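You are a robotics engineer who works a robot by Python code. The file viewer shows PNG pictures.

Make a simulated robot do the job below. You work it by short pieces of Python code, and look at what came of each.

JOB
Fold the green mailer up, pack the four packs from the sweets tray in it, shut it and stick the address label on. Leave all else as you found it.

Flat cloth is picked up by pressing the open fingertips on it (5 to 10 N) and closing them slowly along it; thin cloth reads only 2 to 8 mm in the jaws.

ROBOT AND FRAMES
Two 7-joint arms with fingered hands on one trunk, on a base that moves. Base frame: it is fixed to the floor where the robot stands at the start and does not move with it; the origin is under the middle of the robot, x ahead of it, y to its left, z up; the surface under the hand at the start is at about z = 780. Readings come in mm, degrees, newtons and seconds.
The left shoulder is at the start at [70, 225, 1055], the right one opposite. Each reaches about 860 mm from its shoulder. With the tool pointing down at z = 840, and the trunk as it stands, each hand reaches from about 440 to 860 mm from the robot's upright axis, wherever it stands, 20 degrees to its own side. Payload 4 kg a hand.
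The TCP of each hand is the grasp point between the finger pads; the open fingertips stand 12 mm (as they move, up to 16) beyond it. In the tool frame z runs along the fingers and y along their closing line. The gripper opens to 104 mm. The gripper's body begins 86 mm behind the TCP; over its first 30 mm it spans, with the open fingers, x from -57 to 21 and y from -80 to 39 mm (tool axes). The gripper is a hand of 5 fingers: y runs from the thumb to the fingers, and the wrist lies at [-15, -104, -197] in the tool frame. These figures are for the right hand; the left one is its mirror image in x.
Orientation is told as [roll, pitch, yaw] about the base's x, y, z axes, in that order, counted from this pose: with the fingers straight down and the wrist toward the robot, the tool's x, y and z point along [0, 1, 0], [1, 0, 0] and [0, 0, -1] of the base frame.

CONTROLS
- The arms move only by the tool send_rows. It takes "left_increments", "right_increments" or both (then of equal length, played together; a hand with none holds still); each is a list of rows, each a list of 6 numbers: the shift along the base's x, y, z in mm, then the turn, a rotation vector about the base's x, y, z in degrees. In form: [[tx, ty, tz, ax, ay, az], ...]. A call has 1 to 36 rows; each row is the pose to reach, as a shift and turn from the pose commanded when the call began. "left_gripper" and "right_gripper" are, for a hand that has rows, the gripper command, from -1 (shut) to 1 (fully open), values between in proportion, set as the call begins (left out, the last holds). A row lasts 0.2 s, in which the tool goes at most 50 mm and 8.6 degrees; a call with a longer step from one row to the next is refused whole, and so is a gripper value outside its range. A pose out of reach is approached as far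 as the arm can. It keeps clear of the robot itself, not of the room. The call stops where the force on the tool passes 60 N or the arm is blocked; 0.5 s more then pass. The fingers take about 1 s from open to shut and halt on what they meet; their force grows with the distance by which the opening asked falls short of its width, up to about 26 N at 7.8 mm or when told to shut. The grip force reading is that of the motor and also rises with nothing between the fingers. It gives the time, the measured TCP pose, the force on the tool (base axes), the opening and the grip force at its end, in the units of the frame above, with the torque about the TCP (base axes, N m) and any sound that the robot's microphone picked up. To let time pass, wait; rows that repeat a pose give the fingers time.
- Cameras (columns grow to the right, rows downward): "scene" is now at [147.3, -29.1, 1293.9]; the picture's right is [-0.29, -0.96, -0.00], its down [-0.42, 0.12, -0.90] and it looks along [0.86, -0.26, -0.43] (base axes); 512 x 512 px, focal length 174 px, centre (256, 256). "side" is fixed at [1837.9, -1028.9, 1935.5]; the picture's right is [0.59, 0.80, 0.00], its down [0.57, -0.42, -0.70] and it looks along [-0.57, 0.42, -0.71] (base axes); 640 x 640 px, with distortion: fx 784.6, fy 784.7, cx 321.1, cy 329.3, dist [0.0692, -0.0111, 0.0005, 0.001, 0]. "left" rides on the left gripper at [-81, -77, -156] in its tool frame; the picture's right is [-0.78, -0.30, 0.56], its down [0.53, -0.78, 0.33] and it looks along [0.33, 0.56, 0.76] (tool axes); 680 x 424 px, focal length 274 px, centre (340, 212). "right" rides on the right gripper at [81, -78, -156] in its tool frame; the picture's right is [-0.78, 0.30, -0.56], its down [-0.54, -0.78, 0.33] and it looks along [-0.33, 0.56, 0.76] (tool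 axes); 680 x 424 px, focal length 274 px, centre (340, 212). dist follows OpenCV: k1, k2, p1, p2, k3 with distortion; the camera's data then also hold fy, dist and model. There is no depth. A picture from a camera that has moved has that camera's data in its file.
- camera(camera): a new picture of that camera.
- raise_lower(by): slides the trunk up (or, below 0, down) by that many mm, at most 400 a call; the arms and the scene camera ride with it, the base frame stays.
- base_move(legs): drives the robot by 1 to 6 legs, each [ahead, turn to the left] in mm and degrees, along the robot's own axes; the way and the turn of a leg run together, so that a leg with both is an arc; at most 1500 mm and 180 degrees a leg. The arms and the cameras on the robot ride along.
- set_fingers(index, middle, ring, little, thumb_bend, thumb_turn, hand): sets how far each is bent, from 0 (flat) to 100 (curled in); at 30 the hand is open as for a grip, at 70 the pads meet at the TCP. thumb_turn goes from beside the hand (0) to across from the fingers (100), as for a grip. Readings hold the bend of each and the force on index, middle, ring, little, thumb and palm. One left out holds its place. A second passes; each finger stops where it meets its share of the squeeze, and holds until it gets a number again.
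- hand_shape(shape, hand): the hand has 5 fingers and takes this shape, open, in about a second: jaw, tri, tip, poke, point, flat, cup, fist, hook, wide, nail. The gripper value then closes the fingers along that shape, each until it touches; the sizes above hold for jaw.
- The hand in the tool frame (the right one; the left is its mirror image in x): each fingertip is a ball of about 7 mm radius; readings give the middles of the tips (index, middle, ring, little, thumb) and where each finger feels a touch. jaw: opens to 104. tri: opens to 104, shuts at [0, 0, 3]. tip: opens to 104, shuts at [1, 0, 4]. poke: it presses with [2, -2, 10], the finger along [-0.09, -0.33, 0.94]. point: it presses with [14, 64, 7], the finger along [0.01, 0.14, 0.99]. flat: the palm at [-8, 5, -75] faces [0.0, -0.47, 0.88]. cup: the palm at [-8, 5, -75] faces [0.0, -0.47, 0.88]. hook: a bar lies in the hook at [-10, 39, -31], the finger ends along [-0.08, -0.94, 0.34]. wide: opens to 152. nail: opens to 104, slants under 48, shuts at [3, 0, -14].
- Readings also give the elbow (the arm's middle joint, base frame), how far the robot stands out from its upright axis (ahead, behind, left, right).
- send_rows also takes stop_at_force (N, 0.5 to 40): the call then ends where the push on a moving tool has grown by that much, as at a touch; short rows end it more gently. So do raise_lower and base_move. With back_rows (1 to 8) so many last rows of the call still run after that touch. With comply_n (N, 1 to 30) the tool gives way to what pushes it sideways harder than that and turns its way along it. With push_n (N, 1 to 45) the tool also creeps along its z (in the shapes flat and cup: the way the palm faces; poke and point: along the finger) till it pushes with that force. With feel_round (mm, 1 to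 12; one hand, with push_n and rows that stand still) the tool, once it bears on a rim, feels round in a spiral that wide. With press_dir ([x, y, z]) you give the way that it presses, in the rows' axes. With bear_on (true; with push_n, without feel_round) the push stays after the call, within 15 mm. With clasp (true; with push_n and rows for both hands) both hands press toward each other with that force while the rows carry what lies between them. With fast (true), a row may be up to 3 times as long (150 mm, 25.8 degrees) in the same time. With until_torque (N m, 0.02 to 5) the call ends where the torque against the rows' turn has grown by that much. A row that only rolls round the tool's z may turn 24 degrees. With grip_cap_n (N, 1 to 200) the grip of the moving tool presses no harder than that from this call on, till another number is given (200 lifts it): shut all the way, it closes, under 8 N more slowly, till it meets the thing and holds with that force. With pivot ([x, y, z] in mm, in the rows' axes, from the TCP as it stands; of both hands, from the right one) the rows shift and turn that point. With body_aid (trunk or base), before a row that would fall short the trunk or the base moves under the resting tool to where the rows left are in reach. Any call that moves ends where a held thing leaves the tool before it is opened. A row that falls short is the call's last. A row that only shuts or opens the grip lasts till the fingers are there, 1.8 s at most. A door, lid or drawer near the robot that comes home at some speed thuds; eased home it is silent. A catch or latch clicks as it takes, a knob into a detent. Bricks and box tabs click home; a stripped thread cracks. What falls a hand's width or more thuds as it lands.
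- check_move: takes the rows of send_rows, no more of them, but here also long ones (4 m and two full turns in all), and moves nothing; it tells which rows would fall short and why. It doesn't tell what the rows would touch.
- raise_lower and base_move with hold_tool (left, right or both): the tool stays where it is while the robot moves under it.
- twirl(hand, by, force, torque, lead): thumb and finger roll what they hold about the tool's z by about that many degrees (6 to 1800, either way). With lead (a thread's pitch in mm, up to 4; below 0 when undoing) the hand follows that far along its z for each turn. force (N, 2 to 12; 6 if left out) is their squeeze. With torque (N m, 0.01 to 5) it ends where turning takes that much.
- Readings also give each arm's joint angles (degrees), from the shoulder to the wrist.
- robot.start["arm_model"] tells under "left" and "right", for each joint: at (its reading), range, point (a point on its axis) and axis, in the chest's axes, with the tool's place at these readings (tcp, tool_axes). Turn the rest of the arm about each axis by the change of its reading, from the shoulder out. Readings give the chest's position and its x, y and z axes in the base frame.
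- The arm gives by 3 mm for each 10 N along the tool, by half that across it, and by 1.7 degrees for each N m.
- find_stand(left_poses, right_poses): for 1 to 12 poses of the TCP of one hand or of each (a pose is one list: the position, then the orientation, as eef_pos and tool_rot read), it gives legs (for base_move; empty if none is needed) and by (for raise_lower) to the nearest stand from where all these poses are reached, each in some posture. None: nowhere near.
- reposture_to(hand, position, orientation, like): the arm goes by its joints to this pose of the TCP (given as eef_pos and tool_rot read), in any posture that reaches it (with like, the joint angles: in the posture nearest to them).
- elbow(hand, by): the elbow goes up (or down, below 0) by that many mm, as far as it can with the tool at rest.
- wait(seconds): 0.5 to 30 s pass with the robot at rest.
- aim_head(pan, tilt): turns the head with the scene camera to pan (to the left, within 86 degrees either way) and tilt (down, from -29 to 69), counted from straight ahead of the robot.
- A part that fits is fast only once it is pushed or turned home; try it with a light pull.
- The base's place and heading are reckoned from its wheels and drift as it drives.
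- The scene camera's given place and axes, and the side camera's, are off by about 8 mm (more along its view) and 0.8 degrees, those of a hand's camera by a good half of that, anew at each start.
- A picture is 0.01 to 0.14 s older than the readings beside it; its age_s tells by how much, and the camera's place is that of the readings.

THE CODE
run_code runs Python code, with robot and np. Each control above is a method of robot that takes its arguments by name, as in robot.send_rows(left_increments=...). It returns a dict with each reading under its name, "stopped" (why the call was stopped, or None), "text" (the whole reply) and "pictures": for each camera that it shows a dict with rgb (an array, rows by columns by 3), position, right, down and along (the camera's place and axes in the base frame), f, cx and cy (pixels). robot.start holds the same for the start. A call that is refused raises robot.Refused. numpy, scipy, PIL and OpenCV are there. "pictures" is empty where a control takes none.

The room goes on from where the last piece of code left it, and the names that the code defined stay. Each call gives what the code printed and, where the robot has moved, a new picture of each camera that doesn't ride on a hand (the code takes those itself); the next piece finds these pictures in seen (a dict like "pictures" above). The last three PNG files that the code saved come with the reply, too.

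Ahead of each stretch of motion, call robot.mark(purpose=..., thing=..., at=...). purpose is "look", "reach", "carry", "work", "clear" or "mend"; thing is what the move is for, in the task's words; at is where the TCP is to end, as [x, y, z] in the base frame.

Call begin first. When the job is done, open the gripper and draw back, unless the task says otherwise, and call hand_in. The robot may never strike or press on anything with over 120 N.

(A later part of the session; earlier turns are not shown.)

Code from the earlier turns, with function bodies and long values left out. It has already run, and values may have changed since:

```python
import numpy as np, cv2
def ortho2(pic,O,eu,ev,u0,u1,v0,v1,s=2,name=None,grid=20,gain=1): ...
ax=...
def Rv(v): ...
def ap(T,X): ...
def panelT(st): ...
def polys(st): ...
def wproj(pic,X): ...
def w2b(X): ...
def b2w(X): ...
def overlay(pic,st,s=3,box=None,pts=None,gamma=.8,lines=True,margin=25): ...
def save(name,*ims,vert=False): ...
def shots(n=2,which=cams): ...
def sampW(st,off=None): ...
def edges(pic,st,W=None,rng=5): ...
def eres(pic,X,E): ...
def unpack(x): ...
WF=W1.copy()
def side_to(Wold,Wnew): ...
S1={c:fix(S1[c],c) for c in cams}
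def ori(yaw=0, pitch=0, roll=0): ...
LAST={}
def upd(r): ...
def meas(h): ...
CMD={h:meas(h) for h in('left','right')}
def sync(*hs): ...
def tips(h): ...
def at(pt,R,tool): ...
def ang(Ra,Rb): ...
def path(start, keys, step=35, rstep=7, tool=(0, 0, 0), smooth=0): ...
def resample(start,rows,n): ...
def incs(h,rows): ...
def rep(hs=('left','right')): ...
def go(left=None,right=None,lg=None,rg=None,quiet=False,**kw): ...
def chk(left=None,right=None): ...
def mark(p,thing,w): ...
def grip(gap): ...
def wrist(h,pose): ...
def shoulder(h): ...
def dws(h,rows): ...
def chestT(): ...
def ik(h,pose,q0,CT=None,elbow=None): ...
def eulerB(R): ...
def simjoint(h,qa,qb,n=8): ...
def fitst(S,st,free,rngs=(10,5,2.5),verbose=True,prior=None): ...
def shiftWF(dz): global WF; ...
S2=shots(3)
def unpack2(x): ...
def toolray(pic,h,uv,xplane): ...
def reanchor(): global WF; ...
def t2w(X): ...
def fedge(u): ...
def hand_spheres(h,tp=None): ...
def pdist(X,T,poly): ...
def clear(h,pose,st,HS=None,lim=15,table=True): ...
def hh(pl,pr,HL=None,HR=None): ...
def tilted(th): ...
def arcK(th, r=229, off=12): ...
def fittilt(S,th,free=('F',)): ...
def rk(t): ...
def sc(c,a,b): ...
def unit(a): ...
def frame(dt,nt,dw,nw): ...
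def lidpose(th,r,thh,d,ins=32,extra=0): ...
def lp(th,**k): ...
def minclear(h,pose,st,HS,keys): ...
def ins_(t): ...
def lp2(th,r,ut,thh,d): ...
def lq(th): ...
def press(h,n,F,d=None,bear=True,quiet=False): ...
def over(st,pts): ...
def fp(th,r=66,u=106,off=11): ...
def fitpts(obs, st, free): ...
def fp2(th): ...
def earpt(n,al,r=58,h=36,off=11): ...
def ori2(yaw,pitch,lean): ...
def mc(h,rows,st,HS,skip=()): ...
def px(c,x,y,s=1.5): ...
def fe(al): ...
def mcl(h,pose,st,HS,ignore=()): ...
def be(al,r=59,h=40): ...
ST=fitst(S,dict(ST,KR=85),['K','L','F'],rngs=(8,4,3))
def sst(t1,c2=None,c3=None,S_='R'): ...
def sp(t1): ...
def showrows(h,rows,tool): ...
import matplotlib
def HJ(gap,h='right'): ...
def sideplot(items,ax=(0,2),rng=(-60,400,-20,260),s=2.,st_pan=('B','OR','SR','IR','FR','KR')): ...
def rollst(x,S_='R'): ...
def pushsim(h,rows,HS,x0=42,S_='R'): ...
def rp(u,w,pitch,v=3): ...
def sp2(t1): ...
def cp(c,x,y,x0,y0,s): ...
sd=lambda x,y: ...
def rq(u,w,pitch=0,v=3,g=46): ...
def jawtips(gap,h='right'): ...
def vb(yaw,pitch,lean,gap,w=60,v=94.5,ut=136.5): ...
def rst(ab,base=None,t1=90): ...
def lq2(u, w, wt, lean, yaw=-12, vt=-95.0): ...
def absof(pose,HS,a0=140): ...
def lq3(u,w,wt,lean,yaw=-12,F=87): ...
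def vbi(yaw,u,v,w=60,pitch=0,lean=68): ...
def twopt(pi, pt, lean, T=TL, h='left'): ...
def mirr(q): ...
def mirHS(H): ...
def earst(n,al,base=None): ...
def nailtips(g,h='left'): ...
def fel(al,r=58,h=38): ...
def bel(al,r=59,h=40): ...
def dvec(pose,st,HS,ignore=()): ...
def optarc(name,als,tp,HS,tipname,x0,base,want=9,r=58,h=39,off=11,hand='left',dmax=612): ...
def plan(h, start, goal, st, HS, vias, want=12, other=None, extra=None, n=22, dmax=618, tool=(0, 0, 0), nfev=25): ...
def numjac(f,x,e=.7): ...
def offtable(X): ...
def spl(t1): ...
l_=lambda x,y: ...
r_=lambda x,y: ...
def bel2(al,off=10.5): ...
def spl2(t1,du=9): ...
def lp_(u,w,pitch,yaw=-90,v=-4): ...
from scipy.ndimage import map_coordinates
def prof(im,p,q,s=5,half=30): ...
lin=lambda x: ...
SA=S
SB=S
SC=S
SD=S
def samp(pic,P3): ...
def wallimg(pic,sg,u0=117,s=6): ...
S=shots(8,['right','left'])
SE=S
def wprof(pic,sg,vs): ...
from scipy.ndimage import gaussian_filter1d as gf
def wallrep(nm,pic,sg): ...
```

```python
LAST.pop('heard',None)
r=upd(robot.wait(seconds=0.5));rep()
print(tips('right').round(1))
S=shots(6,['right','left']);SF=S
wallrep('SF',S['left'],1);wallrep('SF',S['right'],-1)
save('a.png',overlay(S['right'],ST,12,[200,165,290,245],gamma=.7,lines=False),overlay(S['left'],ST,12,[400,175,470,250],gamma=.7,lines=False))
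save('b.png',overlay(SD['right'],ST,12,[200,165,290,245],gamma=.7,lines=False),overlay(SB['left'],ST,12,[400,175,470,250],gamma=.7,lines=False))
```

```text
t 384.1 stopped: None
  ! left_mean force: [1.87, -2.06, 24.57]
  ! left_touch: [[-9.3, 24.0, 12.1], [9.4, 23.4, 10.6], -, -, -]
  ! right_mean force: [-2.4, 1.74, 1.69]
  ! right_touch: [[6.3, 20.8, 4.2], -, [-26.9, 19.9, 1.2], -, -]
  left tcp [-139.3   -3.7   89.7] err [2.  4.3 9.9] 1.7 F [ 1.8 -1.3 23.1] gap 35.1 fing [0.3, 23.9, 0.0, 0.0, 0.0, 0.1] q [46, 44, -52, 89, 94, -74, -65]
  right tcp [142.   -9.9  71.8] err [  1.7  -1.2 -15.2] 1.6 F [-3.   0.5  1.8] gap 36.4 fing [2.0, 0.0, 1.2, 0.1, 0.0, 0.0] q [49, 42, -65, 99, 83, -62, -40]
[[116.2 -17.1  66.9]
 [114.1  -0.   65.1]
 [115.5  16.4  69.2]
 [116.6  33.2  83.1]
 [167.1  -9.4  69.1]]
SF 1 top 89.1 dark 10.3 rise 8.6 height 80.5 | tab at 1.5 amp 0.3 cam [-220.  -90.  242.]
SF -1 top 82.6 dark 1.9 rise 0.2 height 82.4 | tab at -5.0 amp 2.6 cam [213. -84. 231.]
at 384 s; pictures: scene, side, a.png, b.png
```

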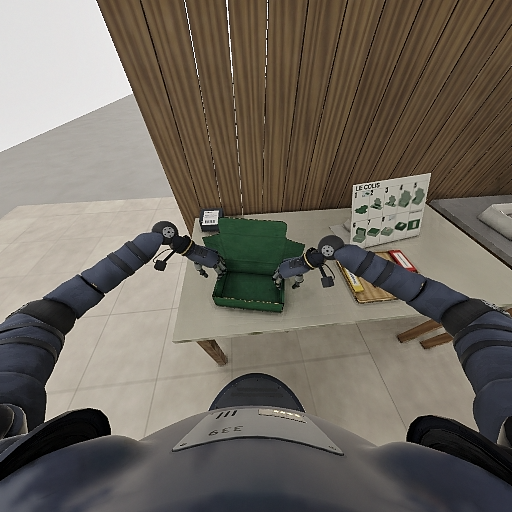

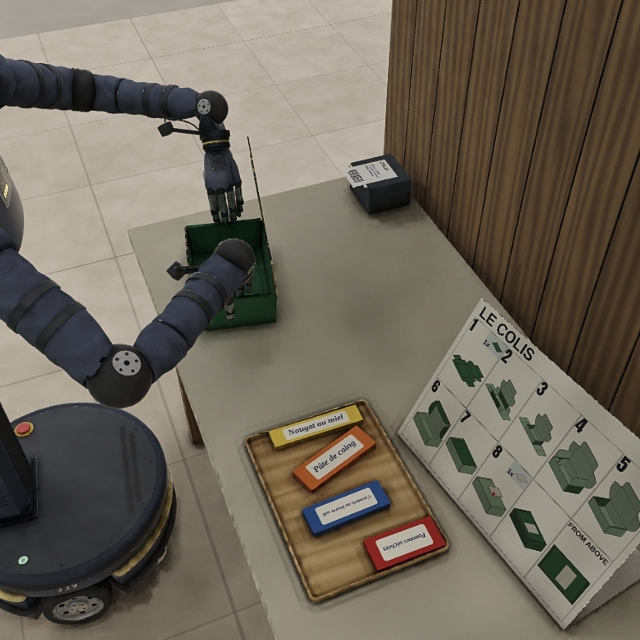

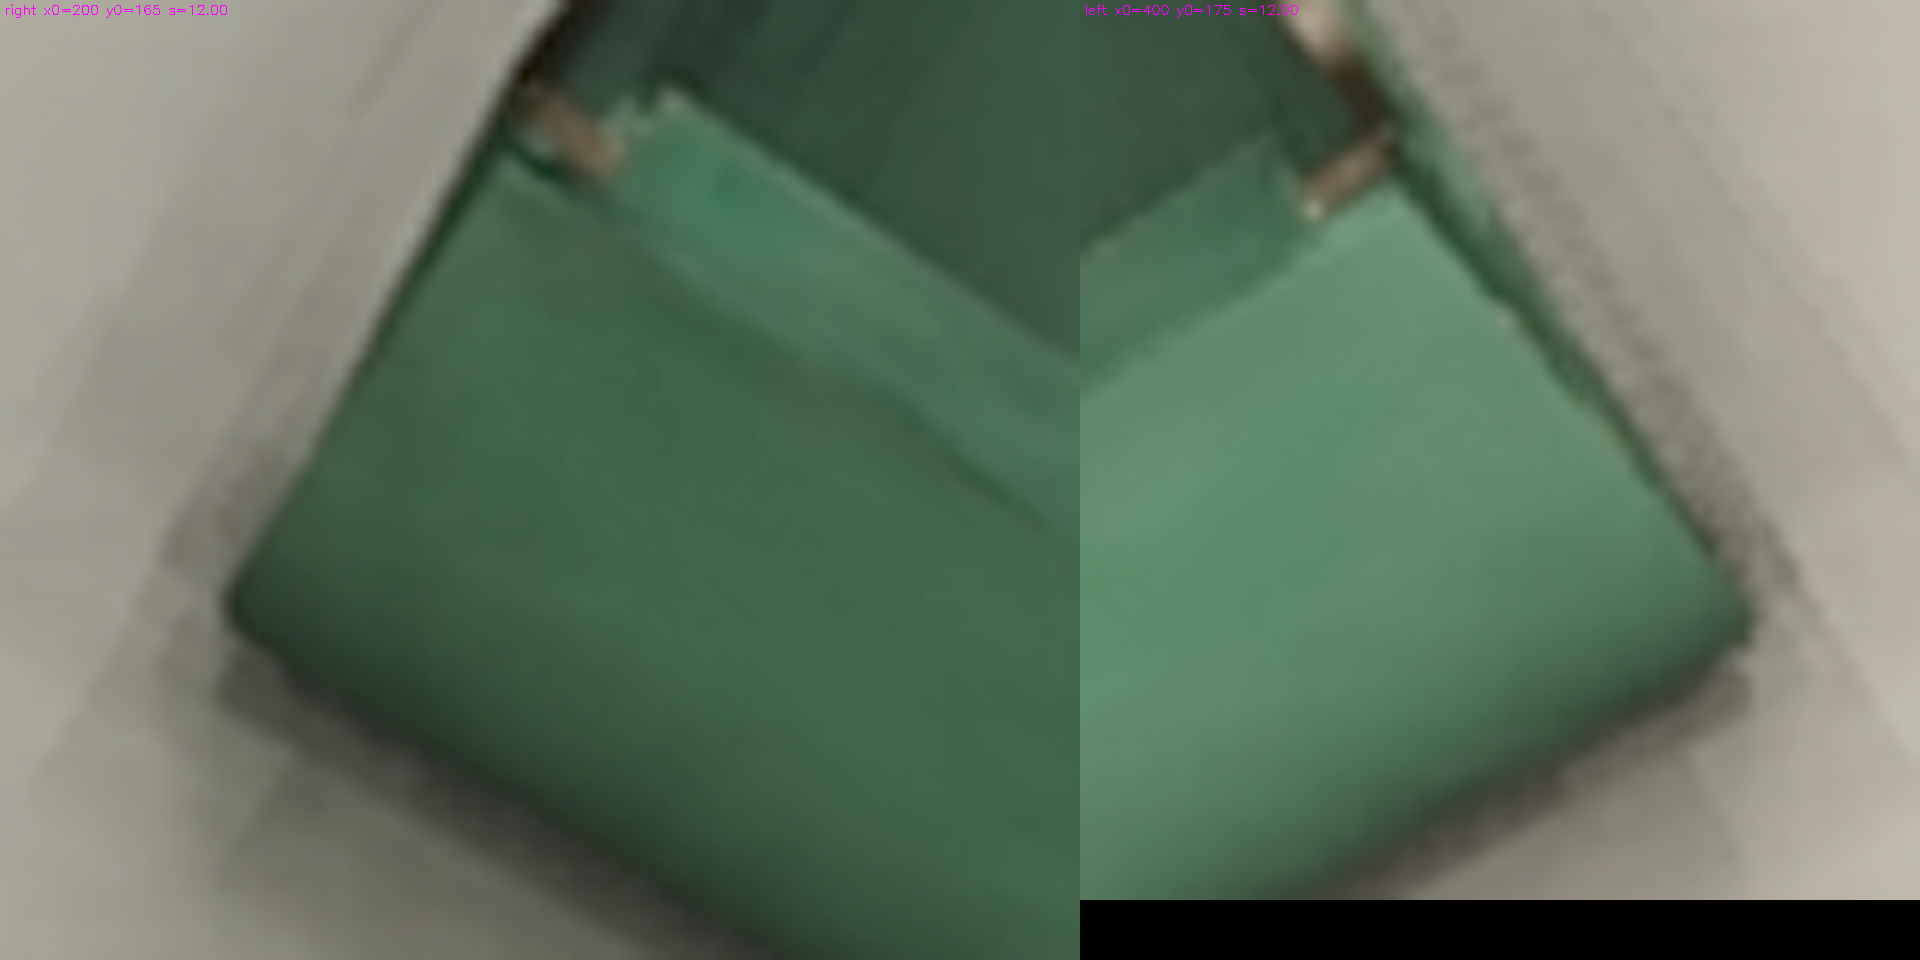

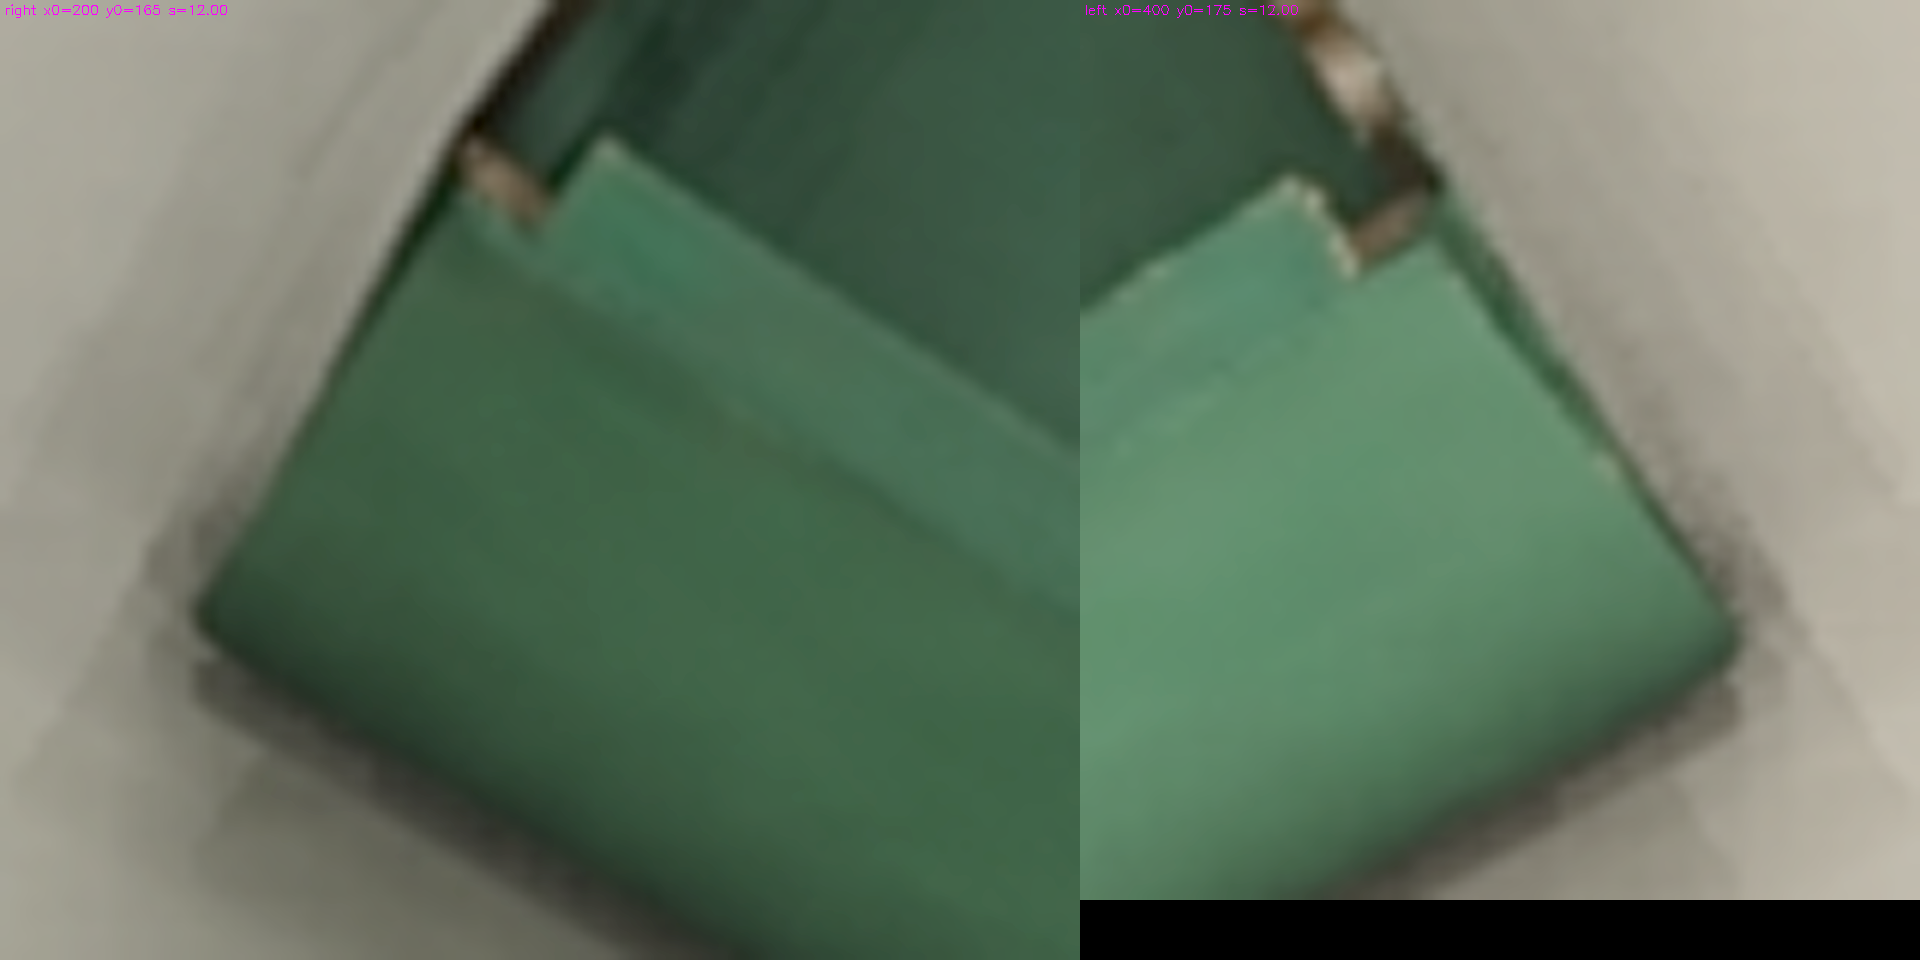

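```python
S=shots(6)
save('a.png',overlay(S['side'],ST,6,[235,390,465,610],gamma=.9,lines=False))
save('b.png',overlay(S['scene'],ST,10,[330,235,450,315],gamma=.9,lines=False),overlay(S['left'],ST,6,[170,0,300,100],gamma=.9,lines=False))
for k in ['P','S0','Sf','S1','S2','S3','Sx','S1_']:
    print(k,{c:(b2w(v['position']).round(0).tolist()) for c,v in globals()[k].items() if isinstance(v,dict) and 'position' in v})
```

```text
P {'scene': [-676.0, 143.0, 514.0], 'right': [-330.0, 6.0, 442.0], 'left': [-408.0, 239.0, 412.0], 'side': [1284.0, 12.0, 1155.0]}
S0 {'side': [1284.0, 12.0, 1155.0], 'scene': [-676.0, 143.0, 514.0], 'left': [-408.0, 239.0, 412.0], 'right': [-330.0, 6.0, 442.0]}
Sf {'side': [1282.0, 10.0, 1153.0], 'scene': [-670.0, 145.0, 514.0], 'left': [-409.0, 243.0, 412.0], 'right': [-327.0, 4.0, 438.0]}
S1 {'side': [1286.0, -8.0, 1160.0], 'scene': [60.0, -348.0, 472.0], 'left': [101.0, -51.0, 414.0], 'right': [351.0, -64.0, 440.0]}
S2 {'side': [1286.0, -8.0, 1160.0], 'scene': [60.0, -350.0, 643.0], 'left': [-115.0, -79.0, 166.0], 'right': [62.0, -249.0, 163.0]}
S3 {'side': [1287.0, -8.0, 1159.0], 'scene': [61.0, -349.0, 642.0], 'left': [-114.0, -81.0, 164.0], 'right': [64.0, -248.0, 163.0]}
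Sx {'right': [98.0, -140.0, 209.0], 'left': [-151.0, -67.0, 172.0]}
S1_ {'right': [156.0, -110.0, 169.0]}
at 384 s; pictures: a.png, b.png
```

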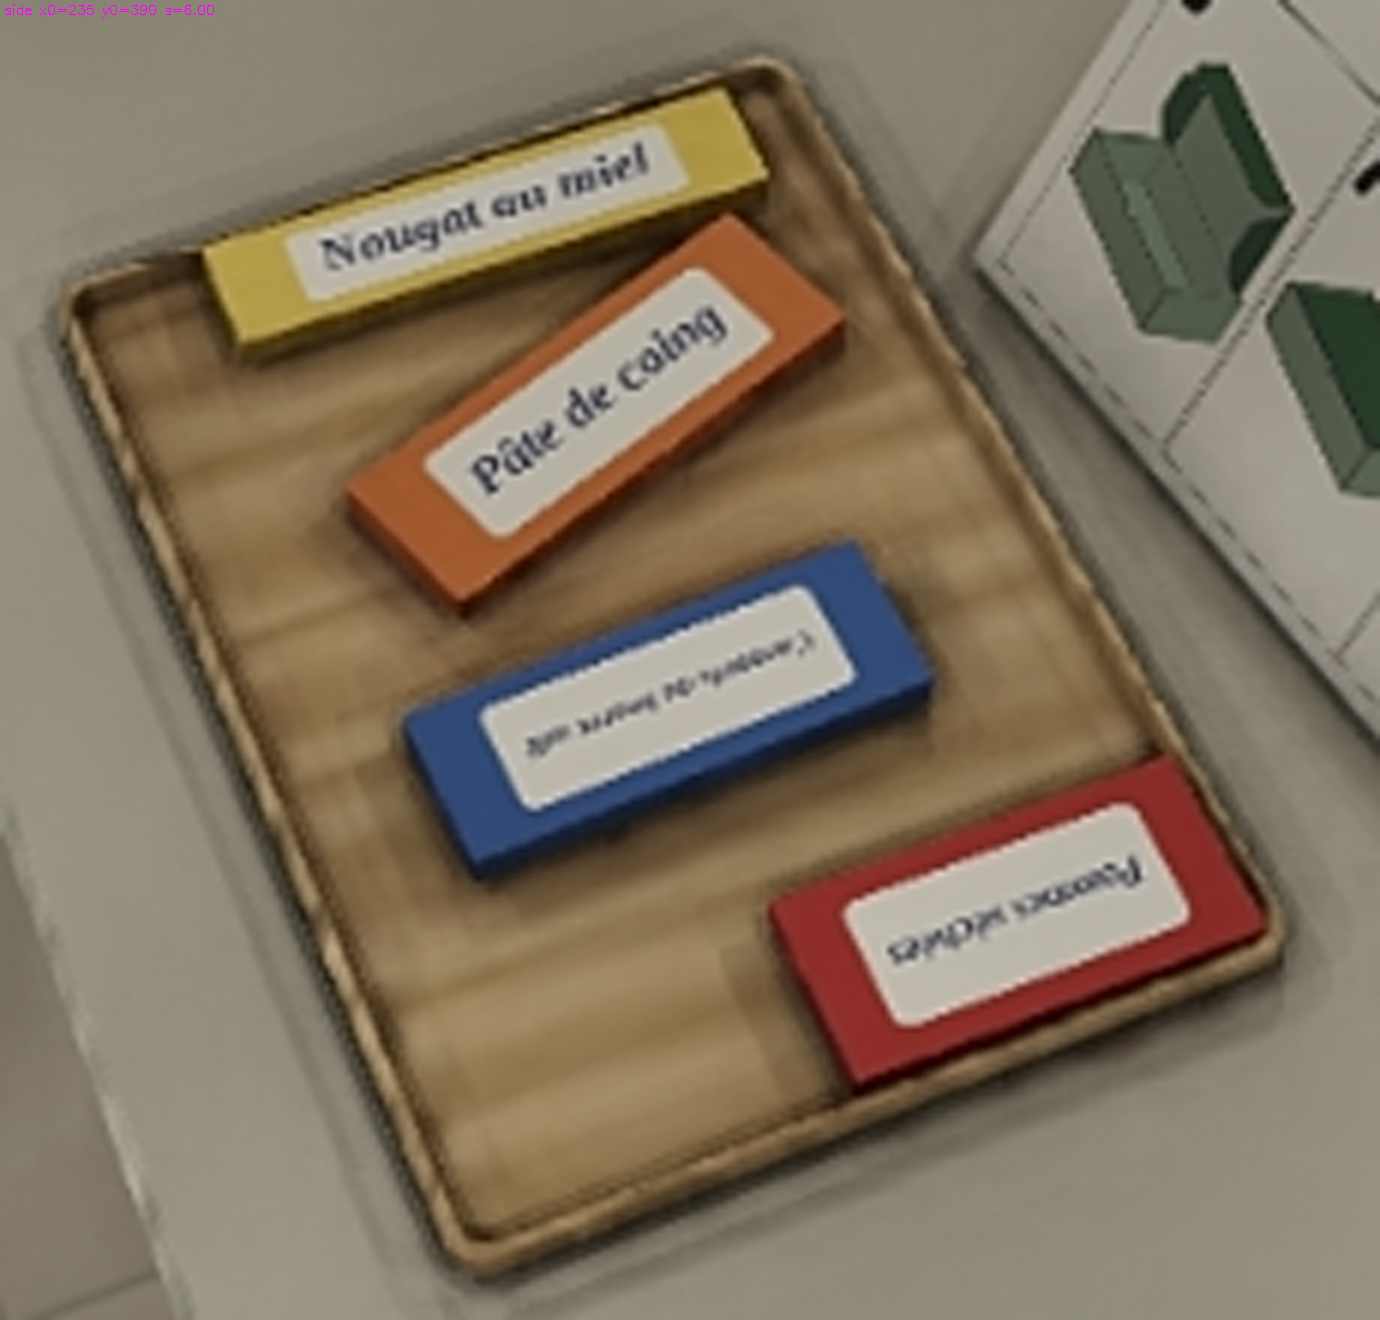

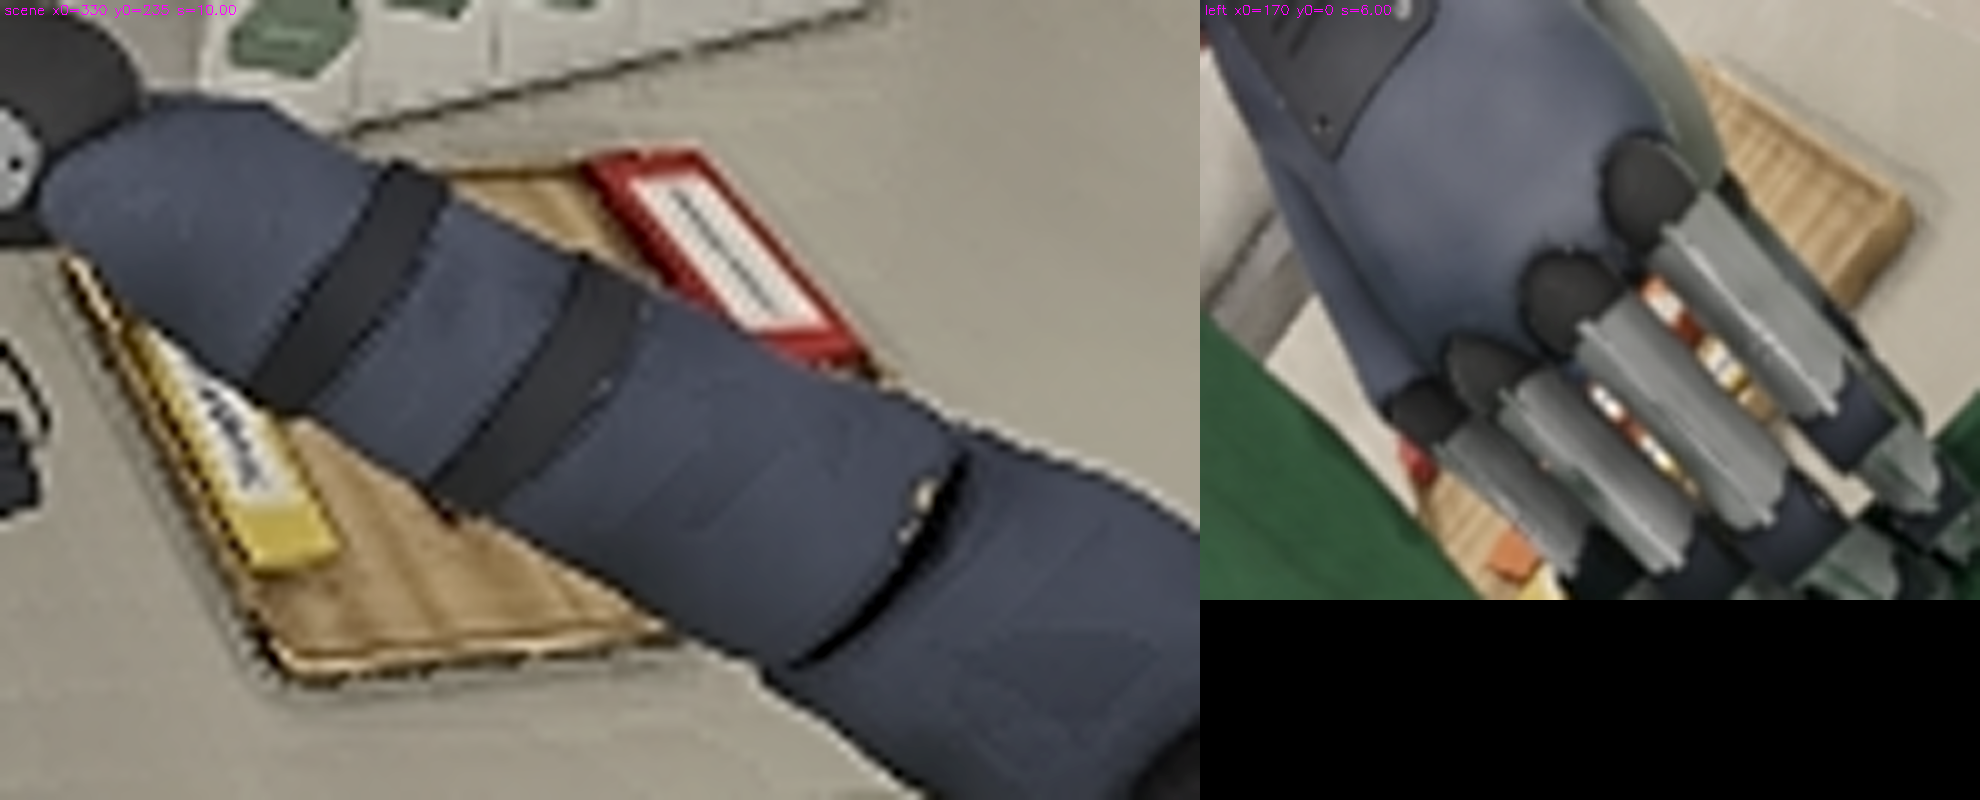

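```python
SP=S
def wortho(pic,w,u0,u1,v0,v1,s=2,grid=20,gain=1):
    return ortho2(pic,w2b(np.array([0,0,w],float)),WF[:3,0],WF[:3,1],u0,u1,v0,v1,s=s,grid=grid,gain=gain)
save('a.png',overlay(S1['right'],ST,2.8,[0,0,680,424],gamma=.9,lines=False))
save('b.png',wortho(SP['side'],25,360,820,-160,220,s=2.1),wortho(S1['right'],25,360,820,-160,220,s=2.1))
save('c.png',wortho(S1['scene'],25,360,820,-160,220,s=2.1),wortho(S2['scene'],25,360,820,-160,220,s=2.1))
```

```text
at 384 s; pictures: a.png, b.png, c.png
```

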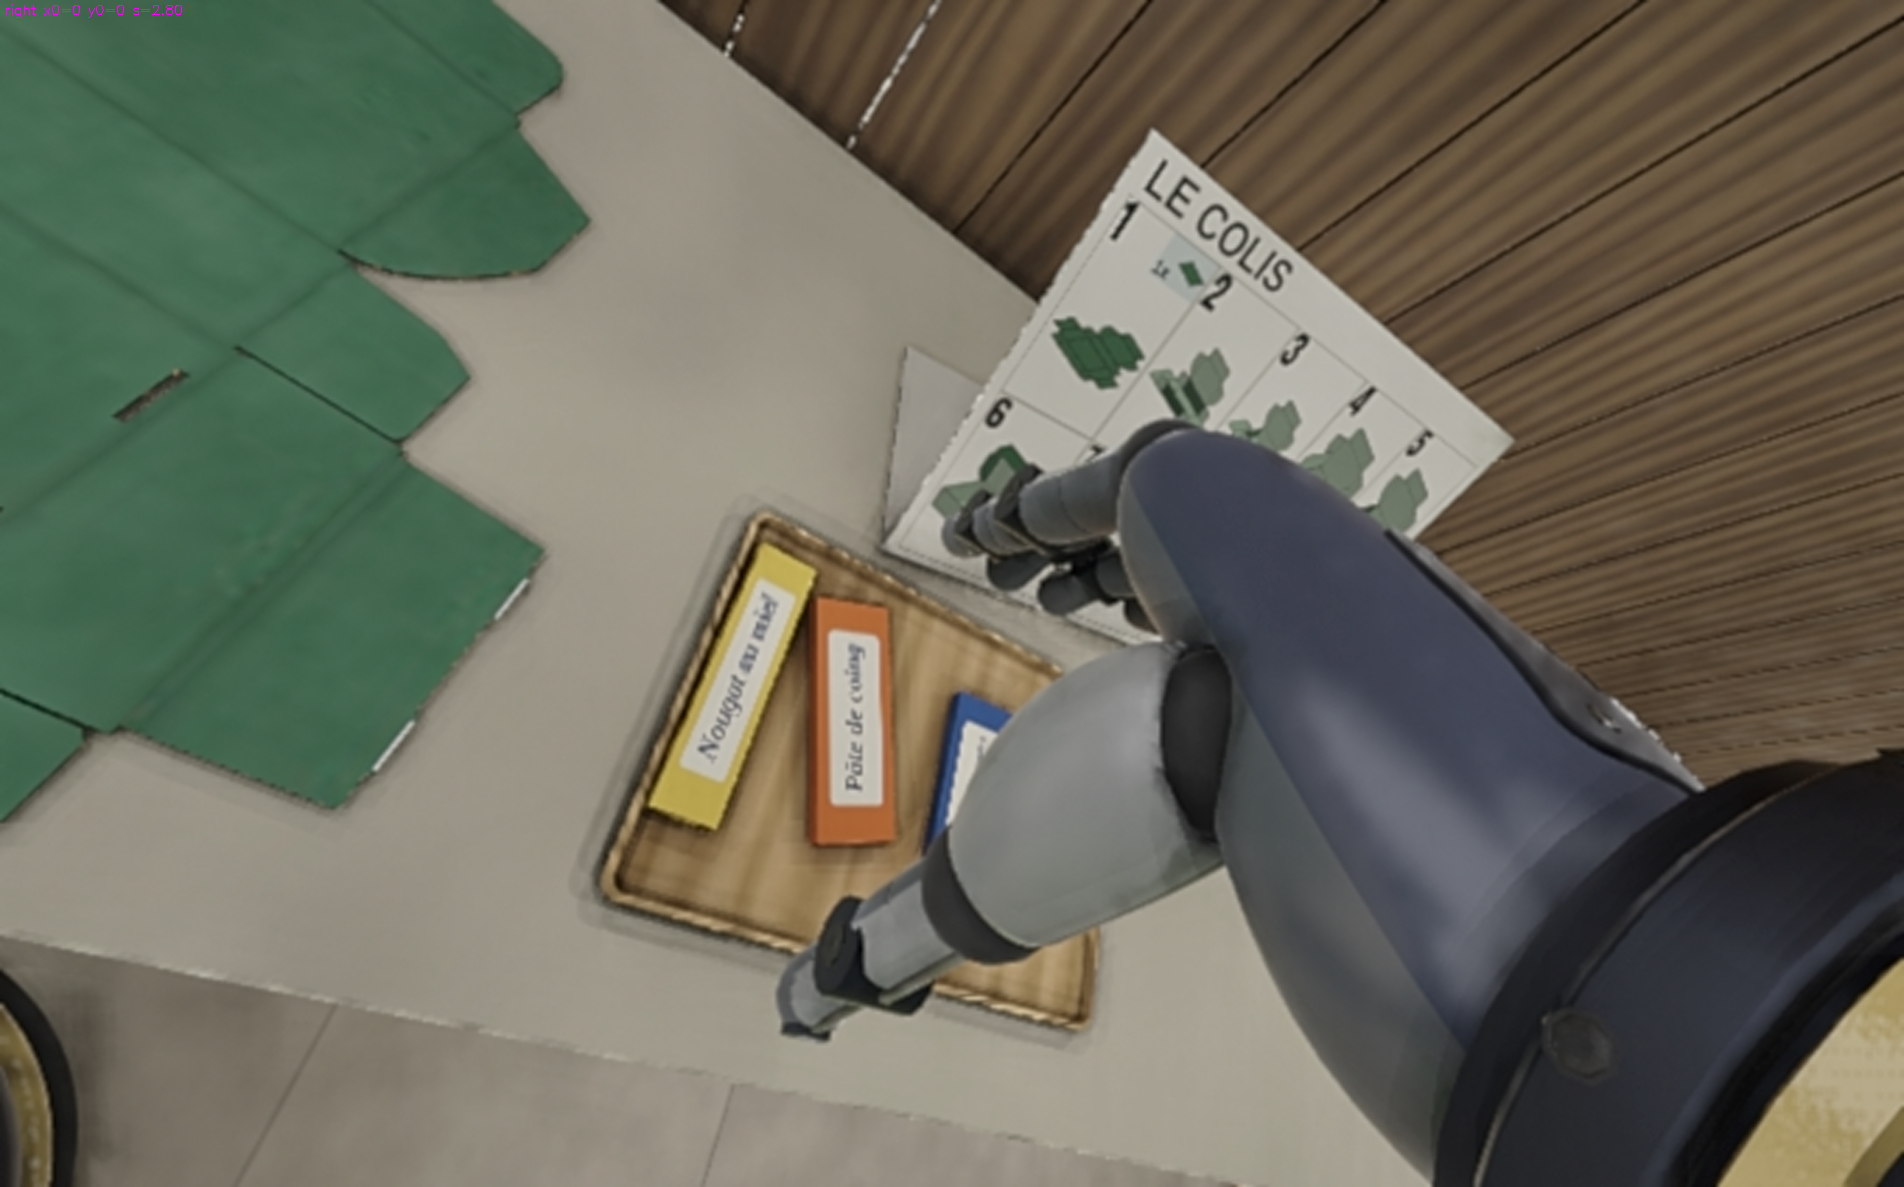

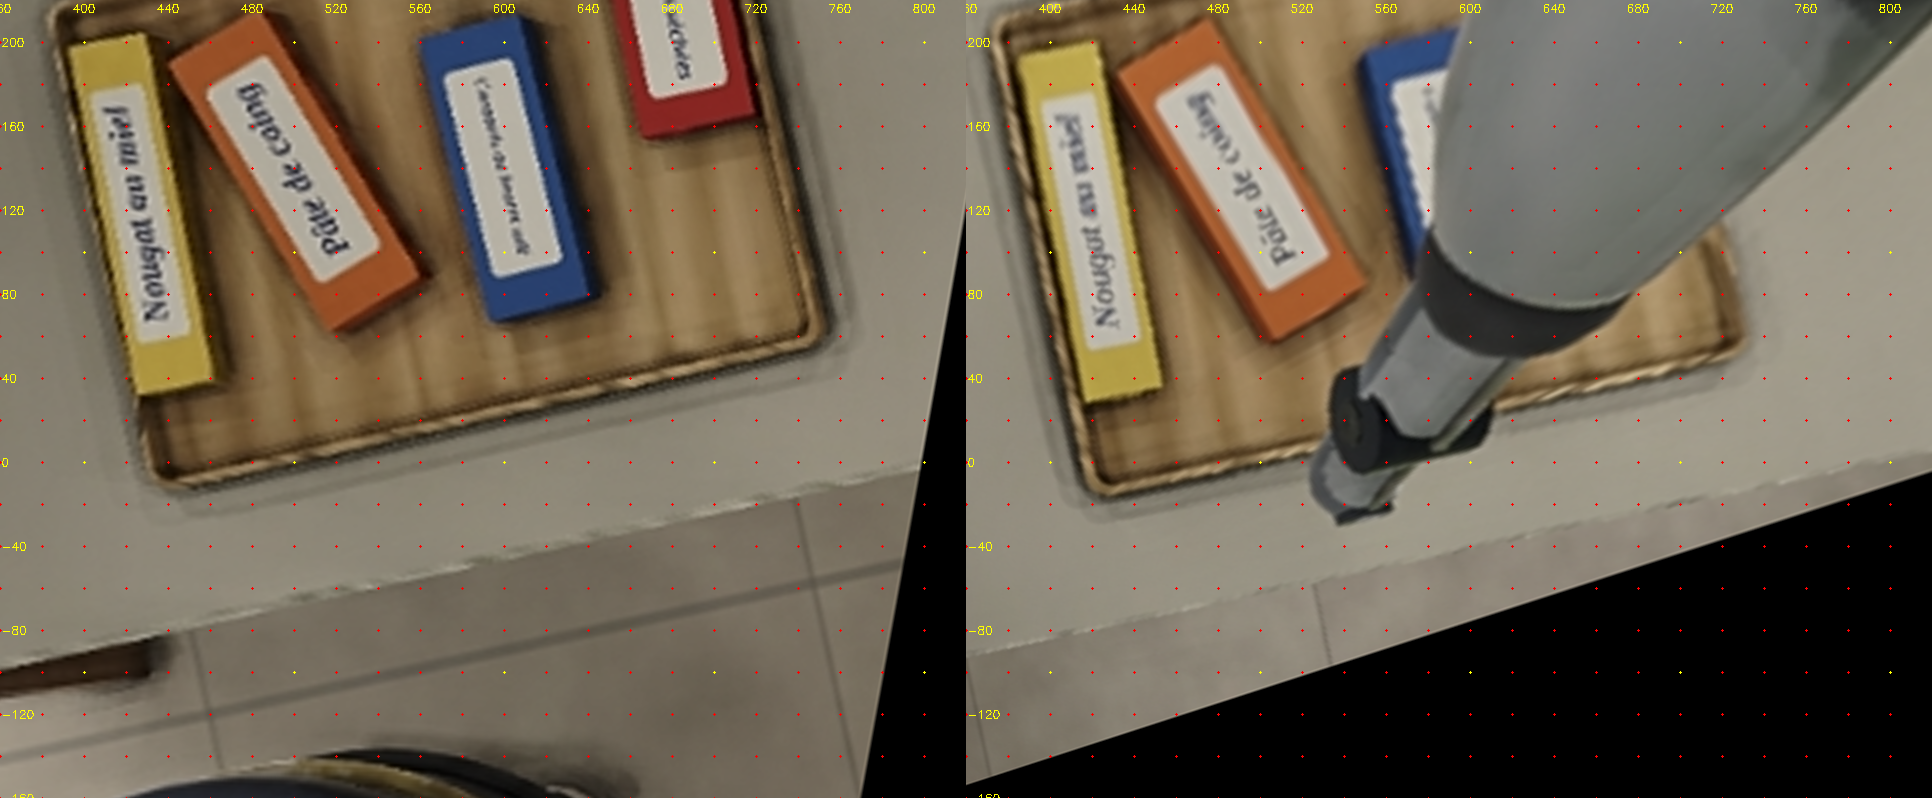

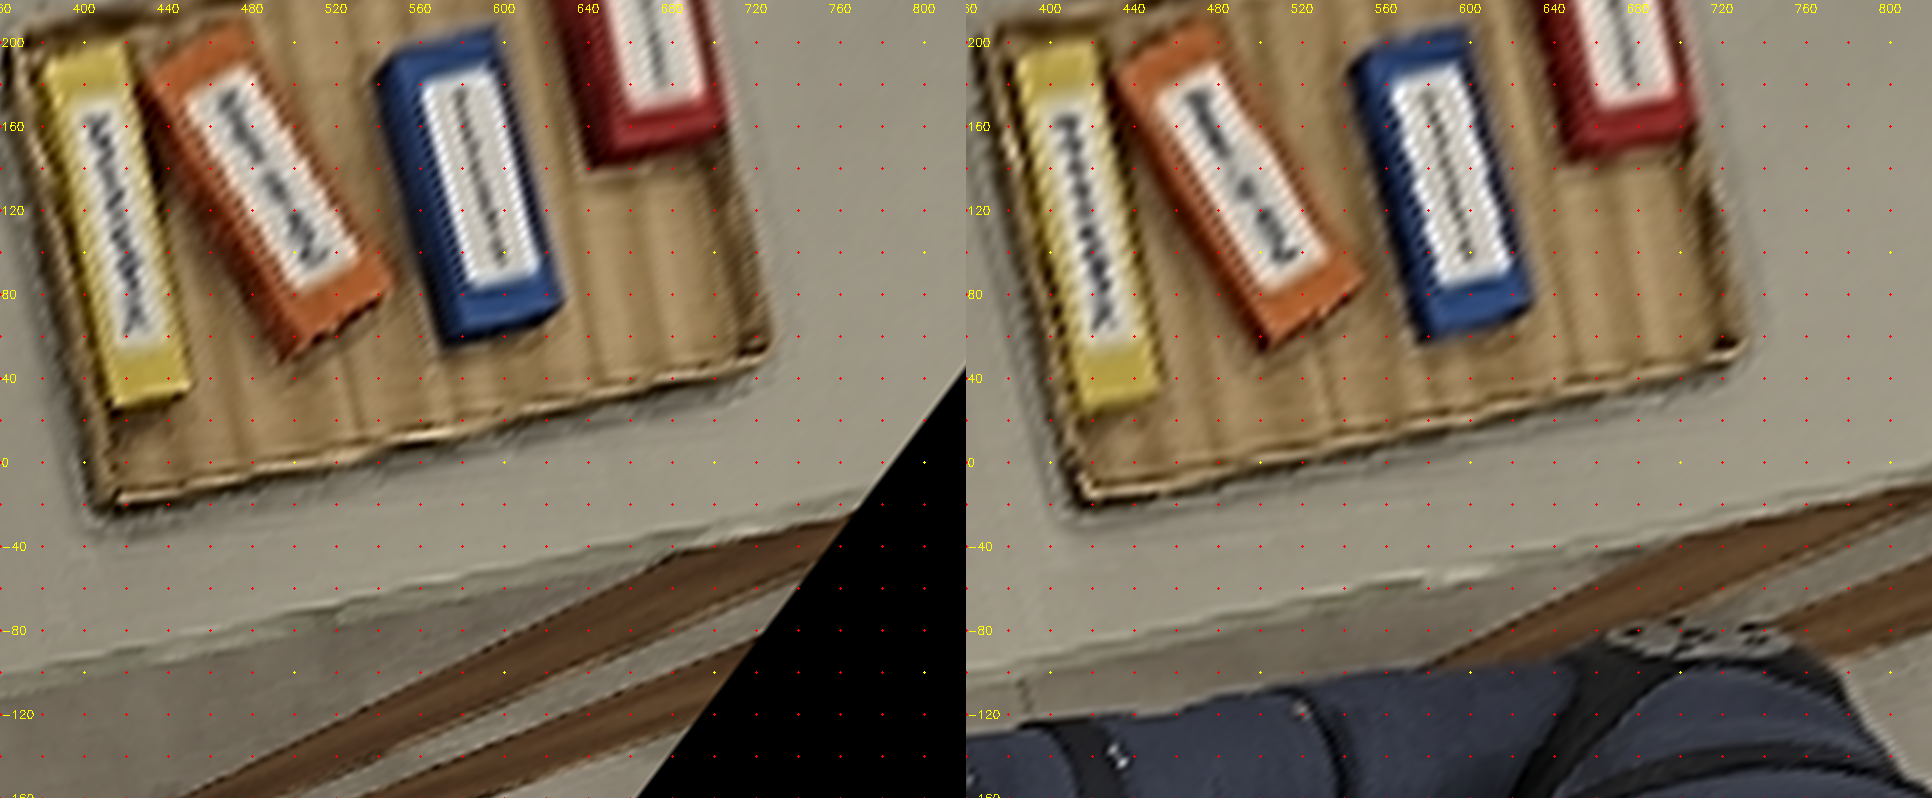

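```python
ST.update(OR=90,SR=98,IR=82,OL=90,SL=98,IL=82)
st=fitst(SP,dict(ST,u=4,L=9),['u','v','yaw','L','K','F','DR','DL','T'])
save('a.png',overlay(SP['side'],st,700),overlay(SP['scene'],st,700))
save('b.png',overlay(SP['left'],st,1.4,[0,0,680,424]),overlay(SP['right'],st,1.4,[0,0,680,424]))
for g in(42,62):
    N,C,r=HJ(g,'right')
    print(g,[(z,int((C[m,1]-r[m]).min()),int((C[m,1]+r[m]).max())) for z in range(0,-130,-10) for m in [abs(C[:,2]-z)<8] if m.any()])
```

```text
{'side': 65, 'scene': 99, 'left': 20, 'right': 44} med 0.45 {'u': (2.2, 0.4), 'v': (-1.9, 0.9), 'yaw': (-1.4, 0.3), 'L': (9.2, 0.8), 'K': (84.5, 0.6), 'F': (89.8, 0.7), 'DR': (-4.3, 1.4), 'DL': (4.9, 1.4), 'T': (-83.5, 1.1)}
42 [(0, -40, 43), (-10, -51, 54), (-20, -52, 55), (-30, -53, 58), (-40, -55, 60), (-50, -59, 57), (-60, -59, 55), (-70, -58, 49), (-80, -57, 45), (-90, -56, 45), (-100, -55, 35), (-110, -48, 15), (-120, -65, 1)]
62 [(0, -50, 52), (-10, -54, 61), (-20, -60, 62), (-30, -60, 63), (-40, -61, 64), (-50, -65, 64), (-60, -65, 58), (-70, -62, 51), (-80, -60, 45), (-90, -58, 45), (-100, -56, 35), (-110, -48, 15), (-120, -65, 1)]
at 384 s; pictures: a.png, b.png
```

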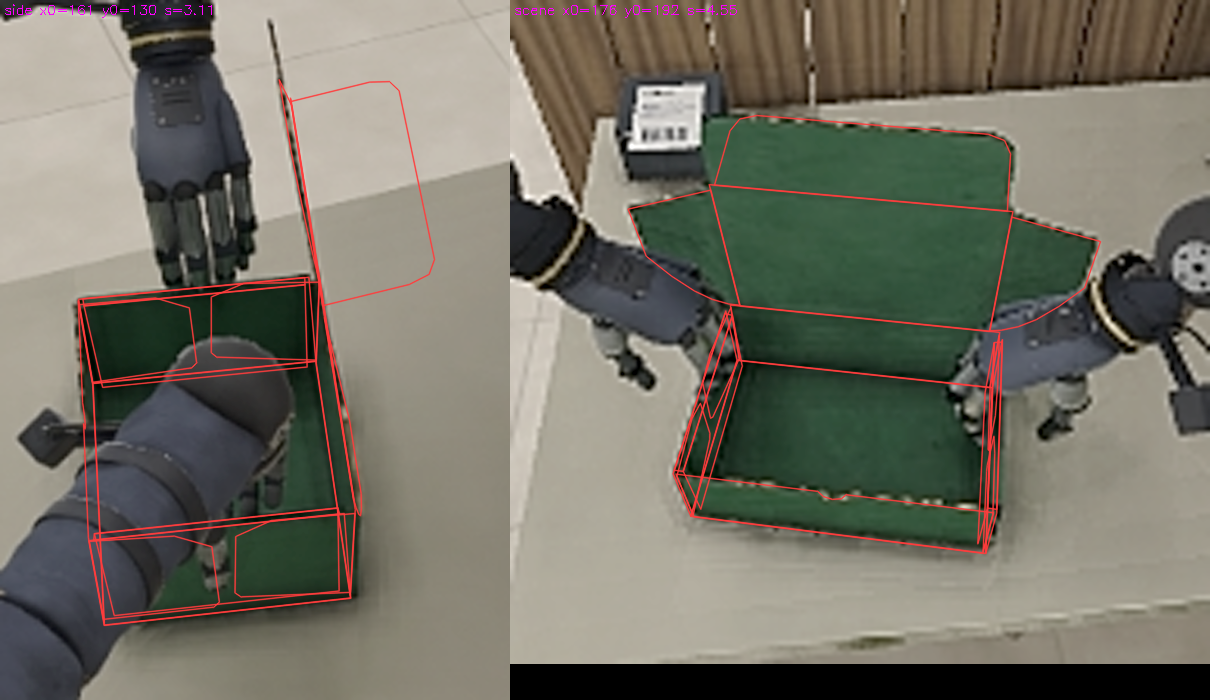

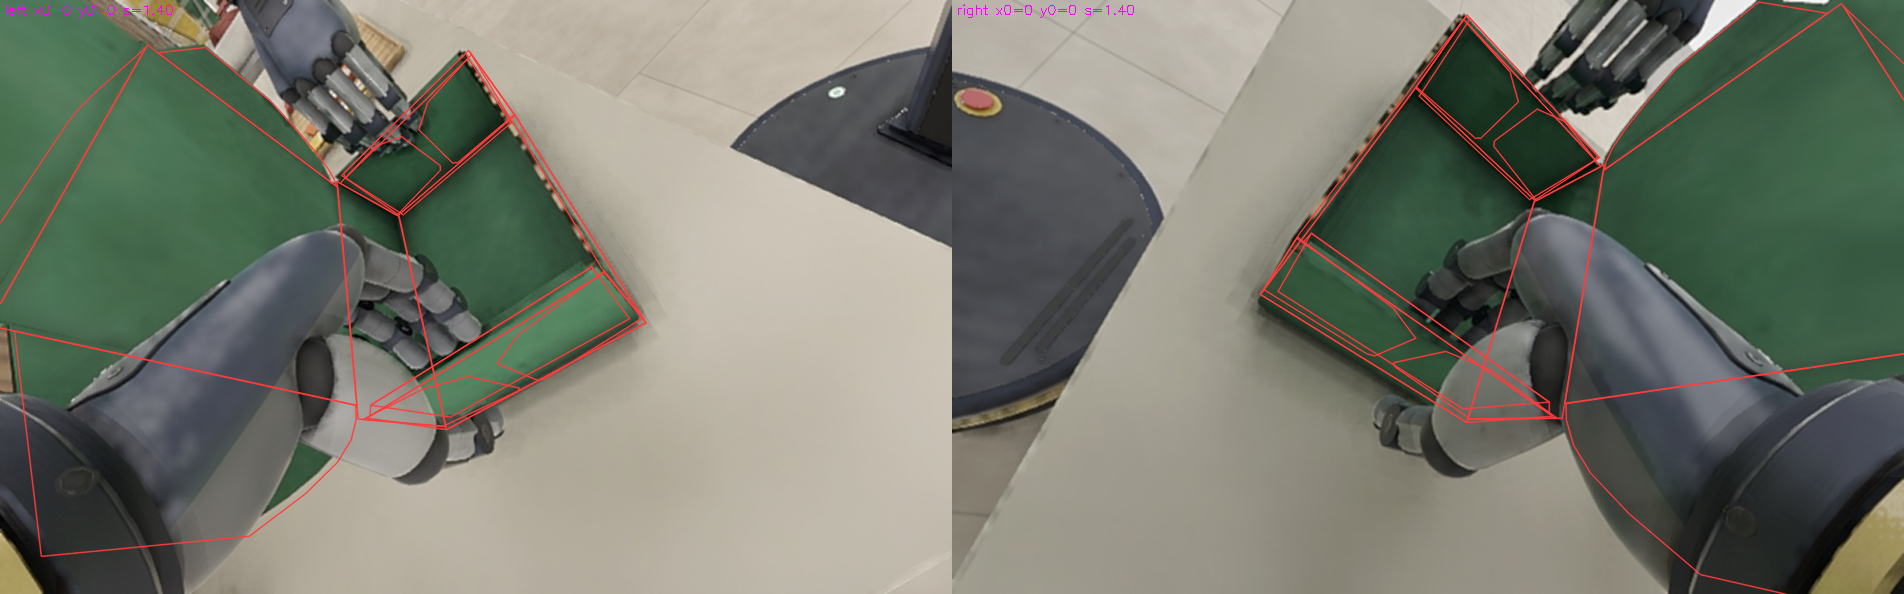

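```python
ST.update(u=3.0,v=-1.5,yaw=-1.2,L=9.2,K=84.8,F=89.5,DR=-3,DL=2,T=0);reanchor();sync()
print(CMD['left'][0].round(1),CMD['right'][0].round(1),shoulder('left').round(0),shoulder('right').round(0))
print(ori(-90,0,15)[:,2].round(2),ori(-90,0,-15)[:,2].round(2))
def chk1(h,keys):
    r=robot.check_move(**{h+'_increments':incs(h,keys)});return r['text'].split('\n')[0][:400]
def P_(u,v,w,R):return (np.array([u,v,w],float),R)
up=P_(200,-20,170,ori(60,0));mid=P_(420,60,120,ori(-20,0))
for nm,q in [('blue',P_(588,150,16,ori(-76,0,-15))),('red15',P_(672,235,16,ori(-76,0,-15))),('red25',P_(672,235,16,ori(-76,0,-25))),('orange',P_(488,145,16,ori(-58,0,-10))),('yellow',P_(418,124,16,ori(-78,0,-10))),('blue+',P_(588,150,16,ori(104,0,15)))]:
    print(nm,dws('right',[q]),chk1('right',[up,mid,q]))
for nm,q in [('in-90 a',P_(-25,5,15,ori(-90,0,-15))),('in-90 b',P_(50,10,15,ori(-90,0,-15))),('in+90 a',P_(-35,5,15,ori(90,0,-15))),('in+90 b',P_(42,10,15,ori(90,0,-15))),('in0',P_(10,10,36,ori(0,0,-10)))]:
    print(nm,dws('right',[q]),mcl('right',q,ST,HJ(62)),chk1('right',[up,mid,P_(588,150,16,ori(-76,0,-15)),(q[0]+[0,0,150],q[1]),q]))
```

```text
[-142.2   -5.2   89.7] [139.1  -5.5  71.8] [-146. -441.  445.] [ 301. -392.  445.]
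[-0.    0.26 -0.97] [ 0.   -0.26 -0.97]
blue [625] every row is in reach
red15 [727] right hand would fall short: row 3 (row 3: the arm is stretched; short by 73.0 mm and 13.0 degrees; no clear posture reaches the last pose from here; it does with the base 200.0 mm ahead and 0.0 to the left; with body_aid the robot looks for a place from which the rows are in reach)
red25 [756] right hand would fall short: row 3 (row 3: the arm is stretched; short by 90.0 mm and 18.0 degrees; no clear posture reaches the last pose from here; it does with the base 200.0 mm ahead and 0.0 to the left and the trunk moved by -150.0; with body_aid the robot looks for a place from which the rows are in reach)
orange [557] every row is in reach
yellow [563] every row is in reach
blue+ [771] right hand would fall short: row 3 (row 3: the arm is stretched; short by 73.0 mm and 41.0 degrees; no clear posture reaches the last pose from here; it does with the base 200.0 mm ahead and 0.0 to the left and the trunk moved by -150.0; with body_aid the robot looks for a place from which the rows are in reach)
in-90 a [654] (-13.4, 'camera', 'L') right hand would fall short: row 4, 5 (row 4: joint 6, 7 at its end (1 is at the shoulder); short by 88.0 mm and 47.0 degrees; the last pose is in reach with the trunk moved by -100.0 mm; with body_aid the robot looks for a place from which the rows are in reach)
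in-90 b [611] (-14.5, 'wrist', 'L') right hand would fall short: row 4, 5 (row 4: joint 6, 7 at its end (1 is at the shoulder); short by 74.0 mm and 45.0 degrees; another posture of the arm reaches the last pose; with body_aid the robot looks for a place from which the rows are in reach)
in+90 a [489] (0.2, 'index_tip', 'B') every row is in reach
in+90 b [461] (0.2, 'index_tip', 'B') every row is in reach
in0 [480] (13.8, 'ring', 'L') every row is in reach
at 384 s; pictures: scene, side
```

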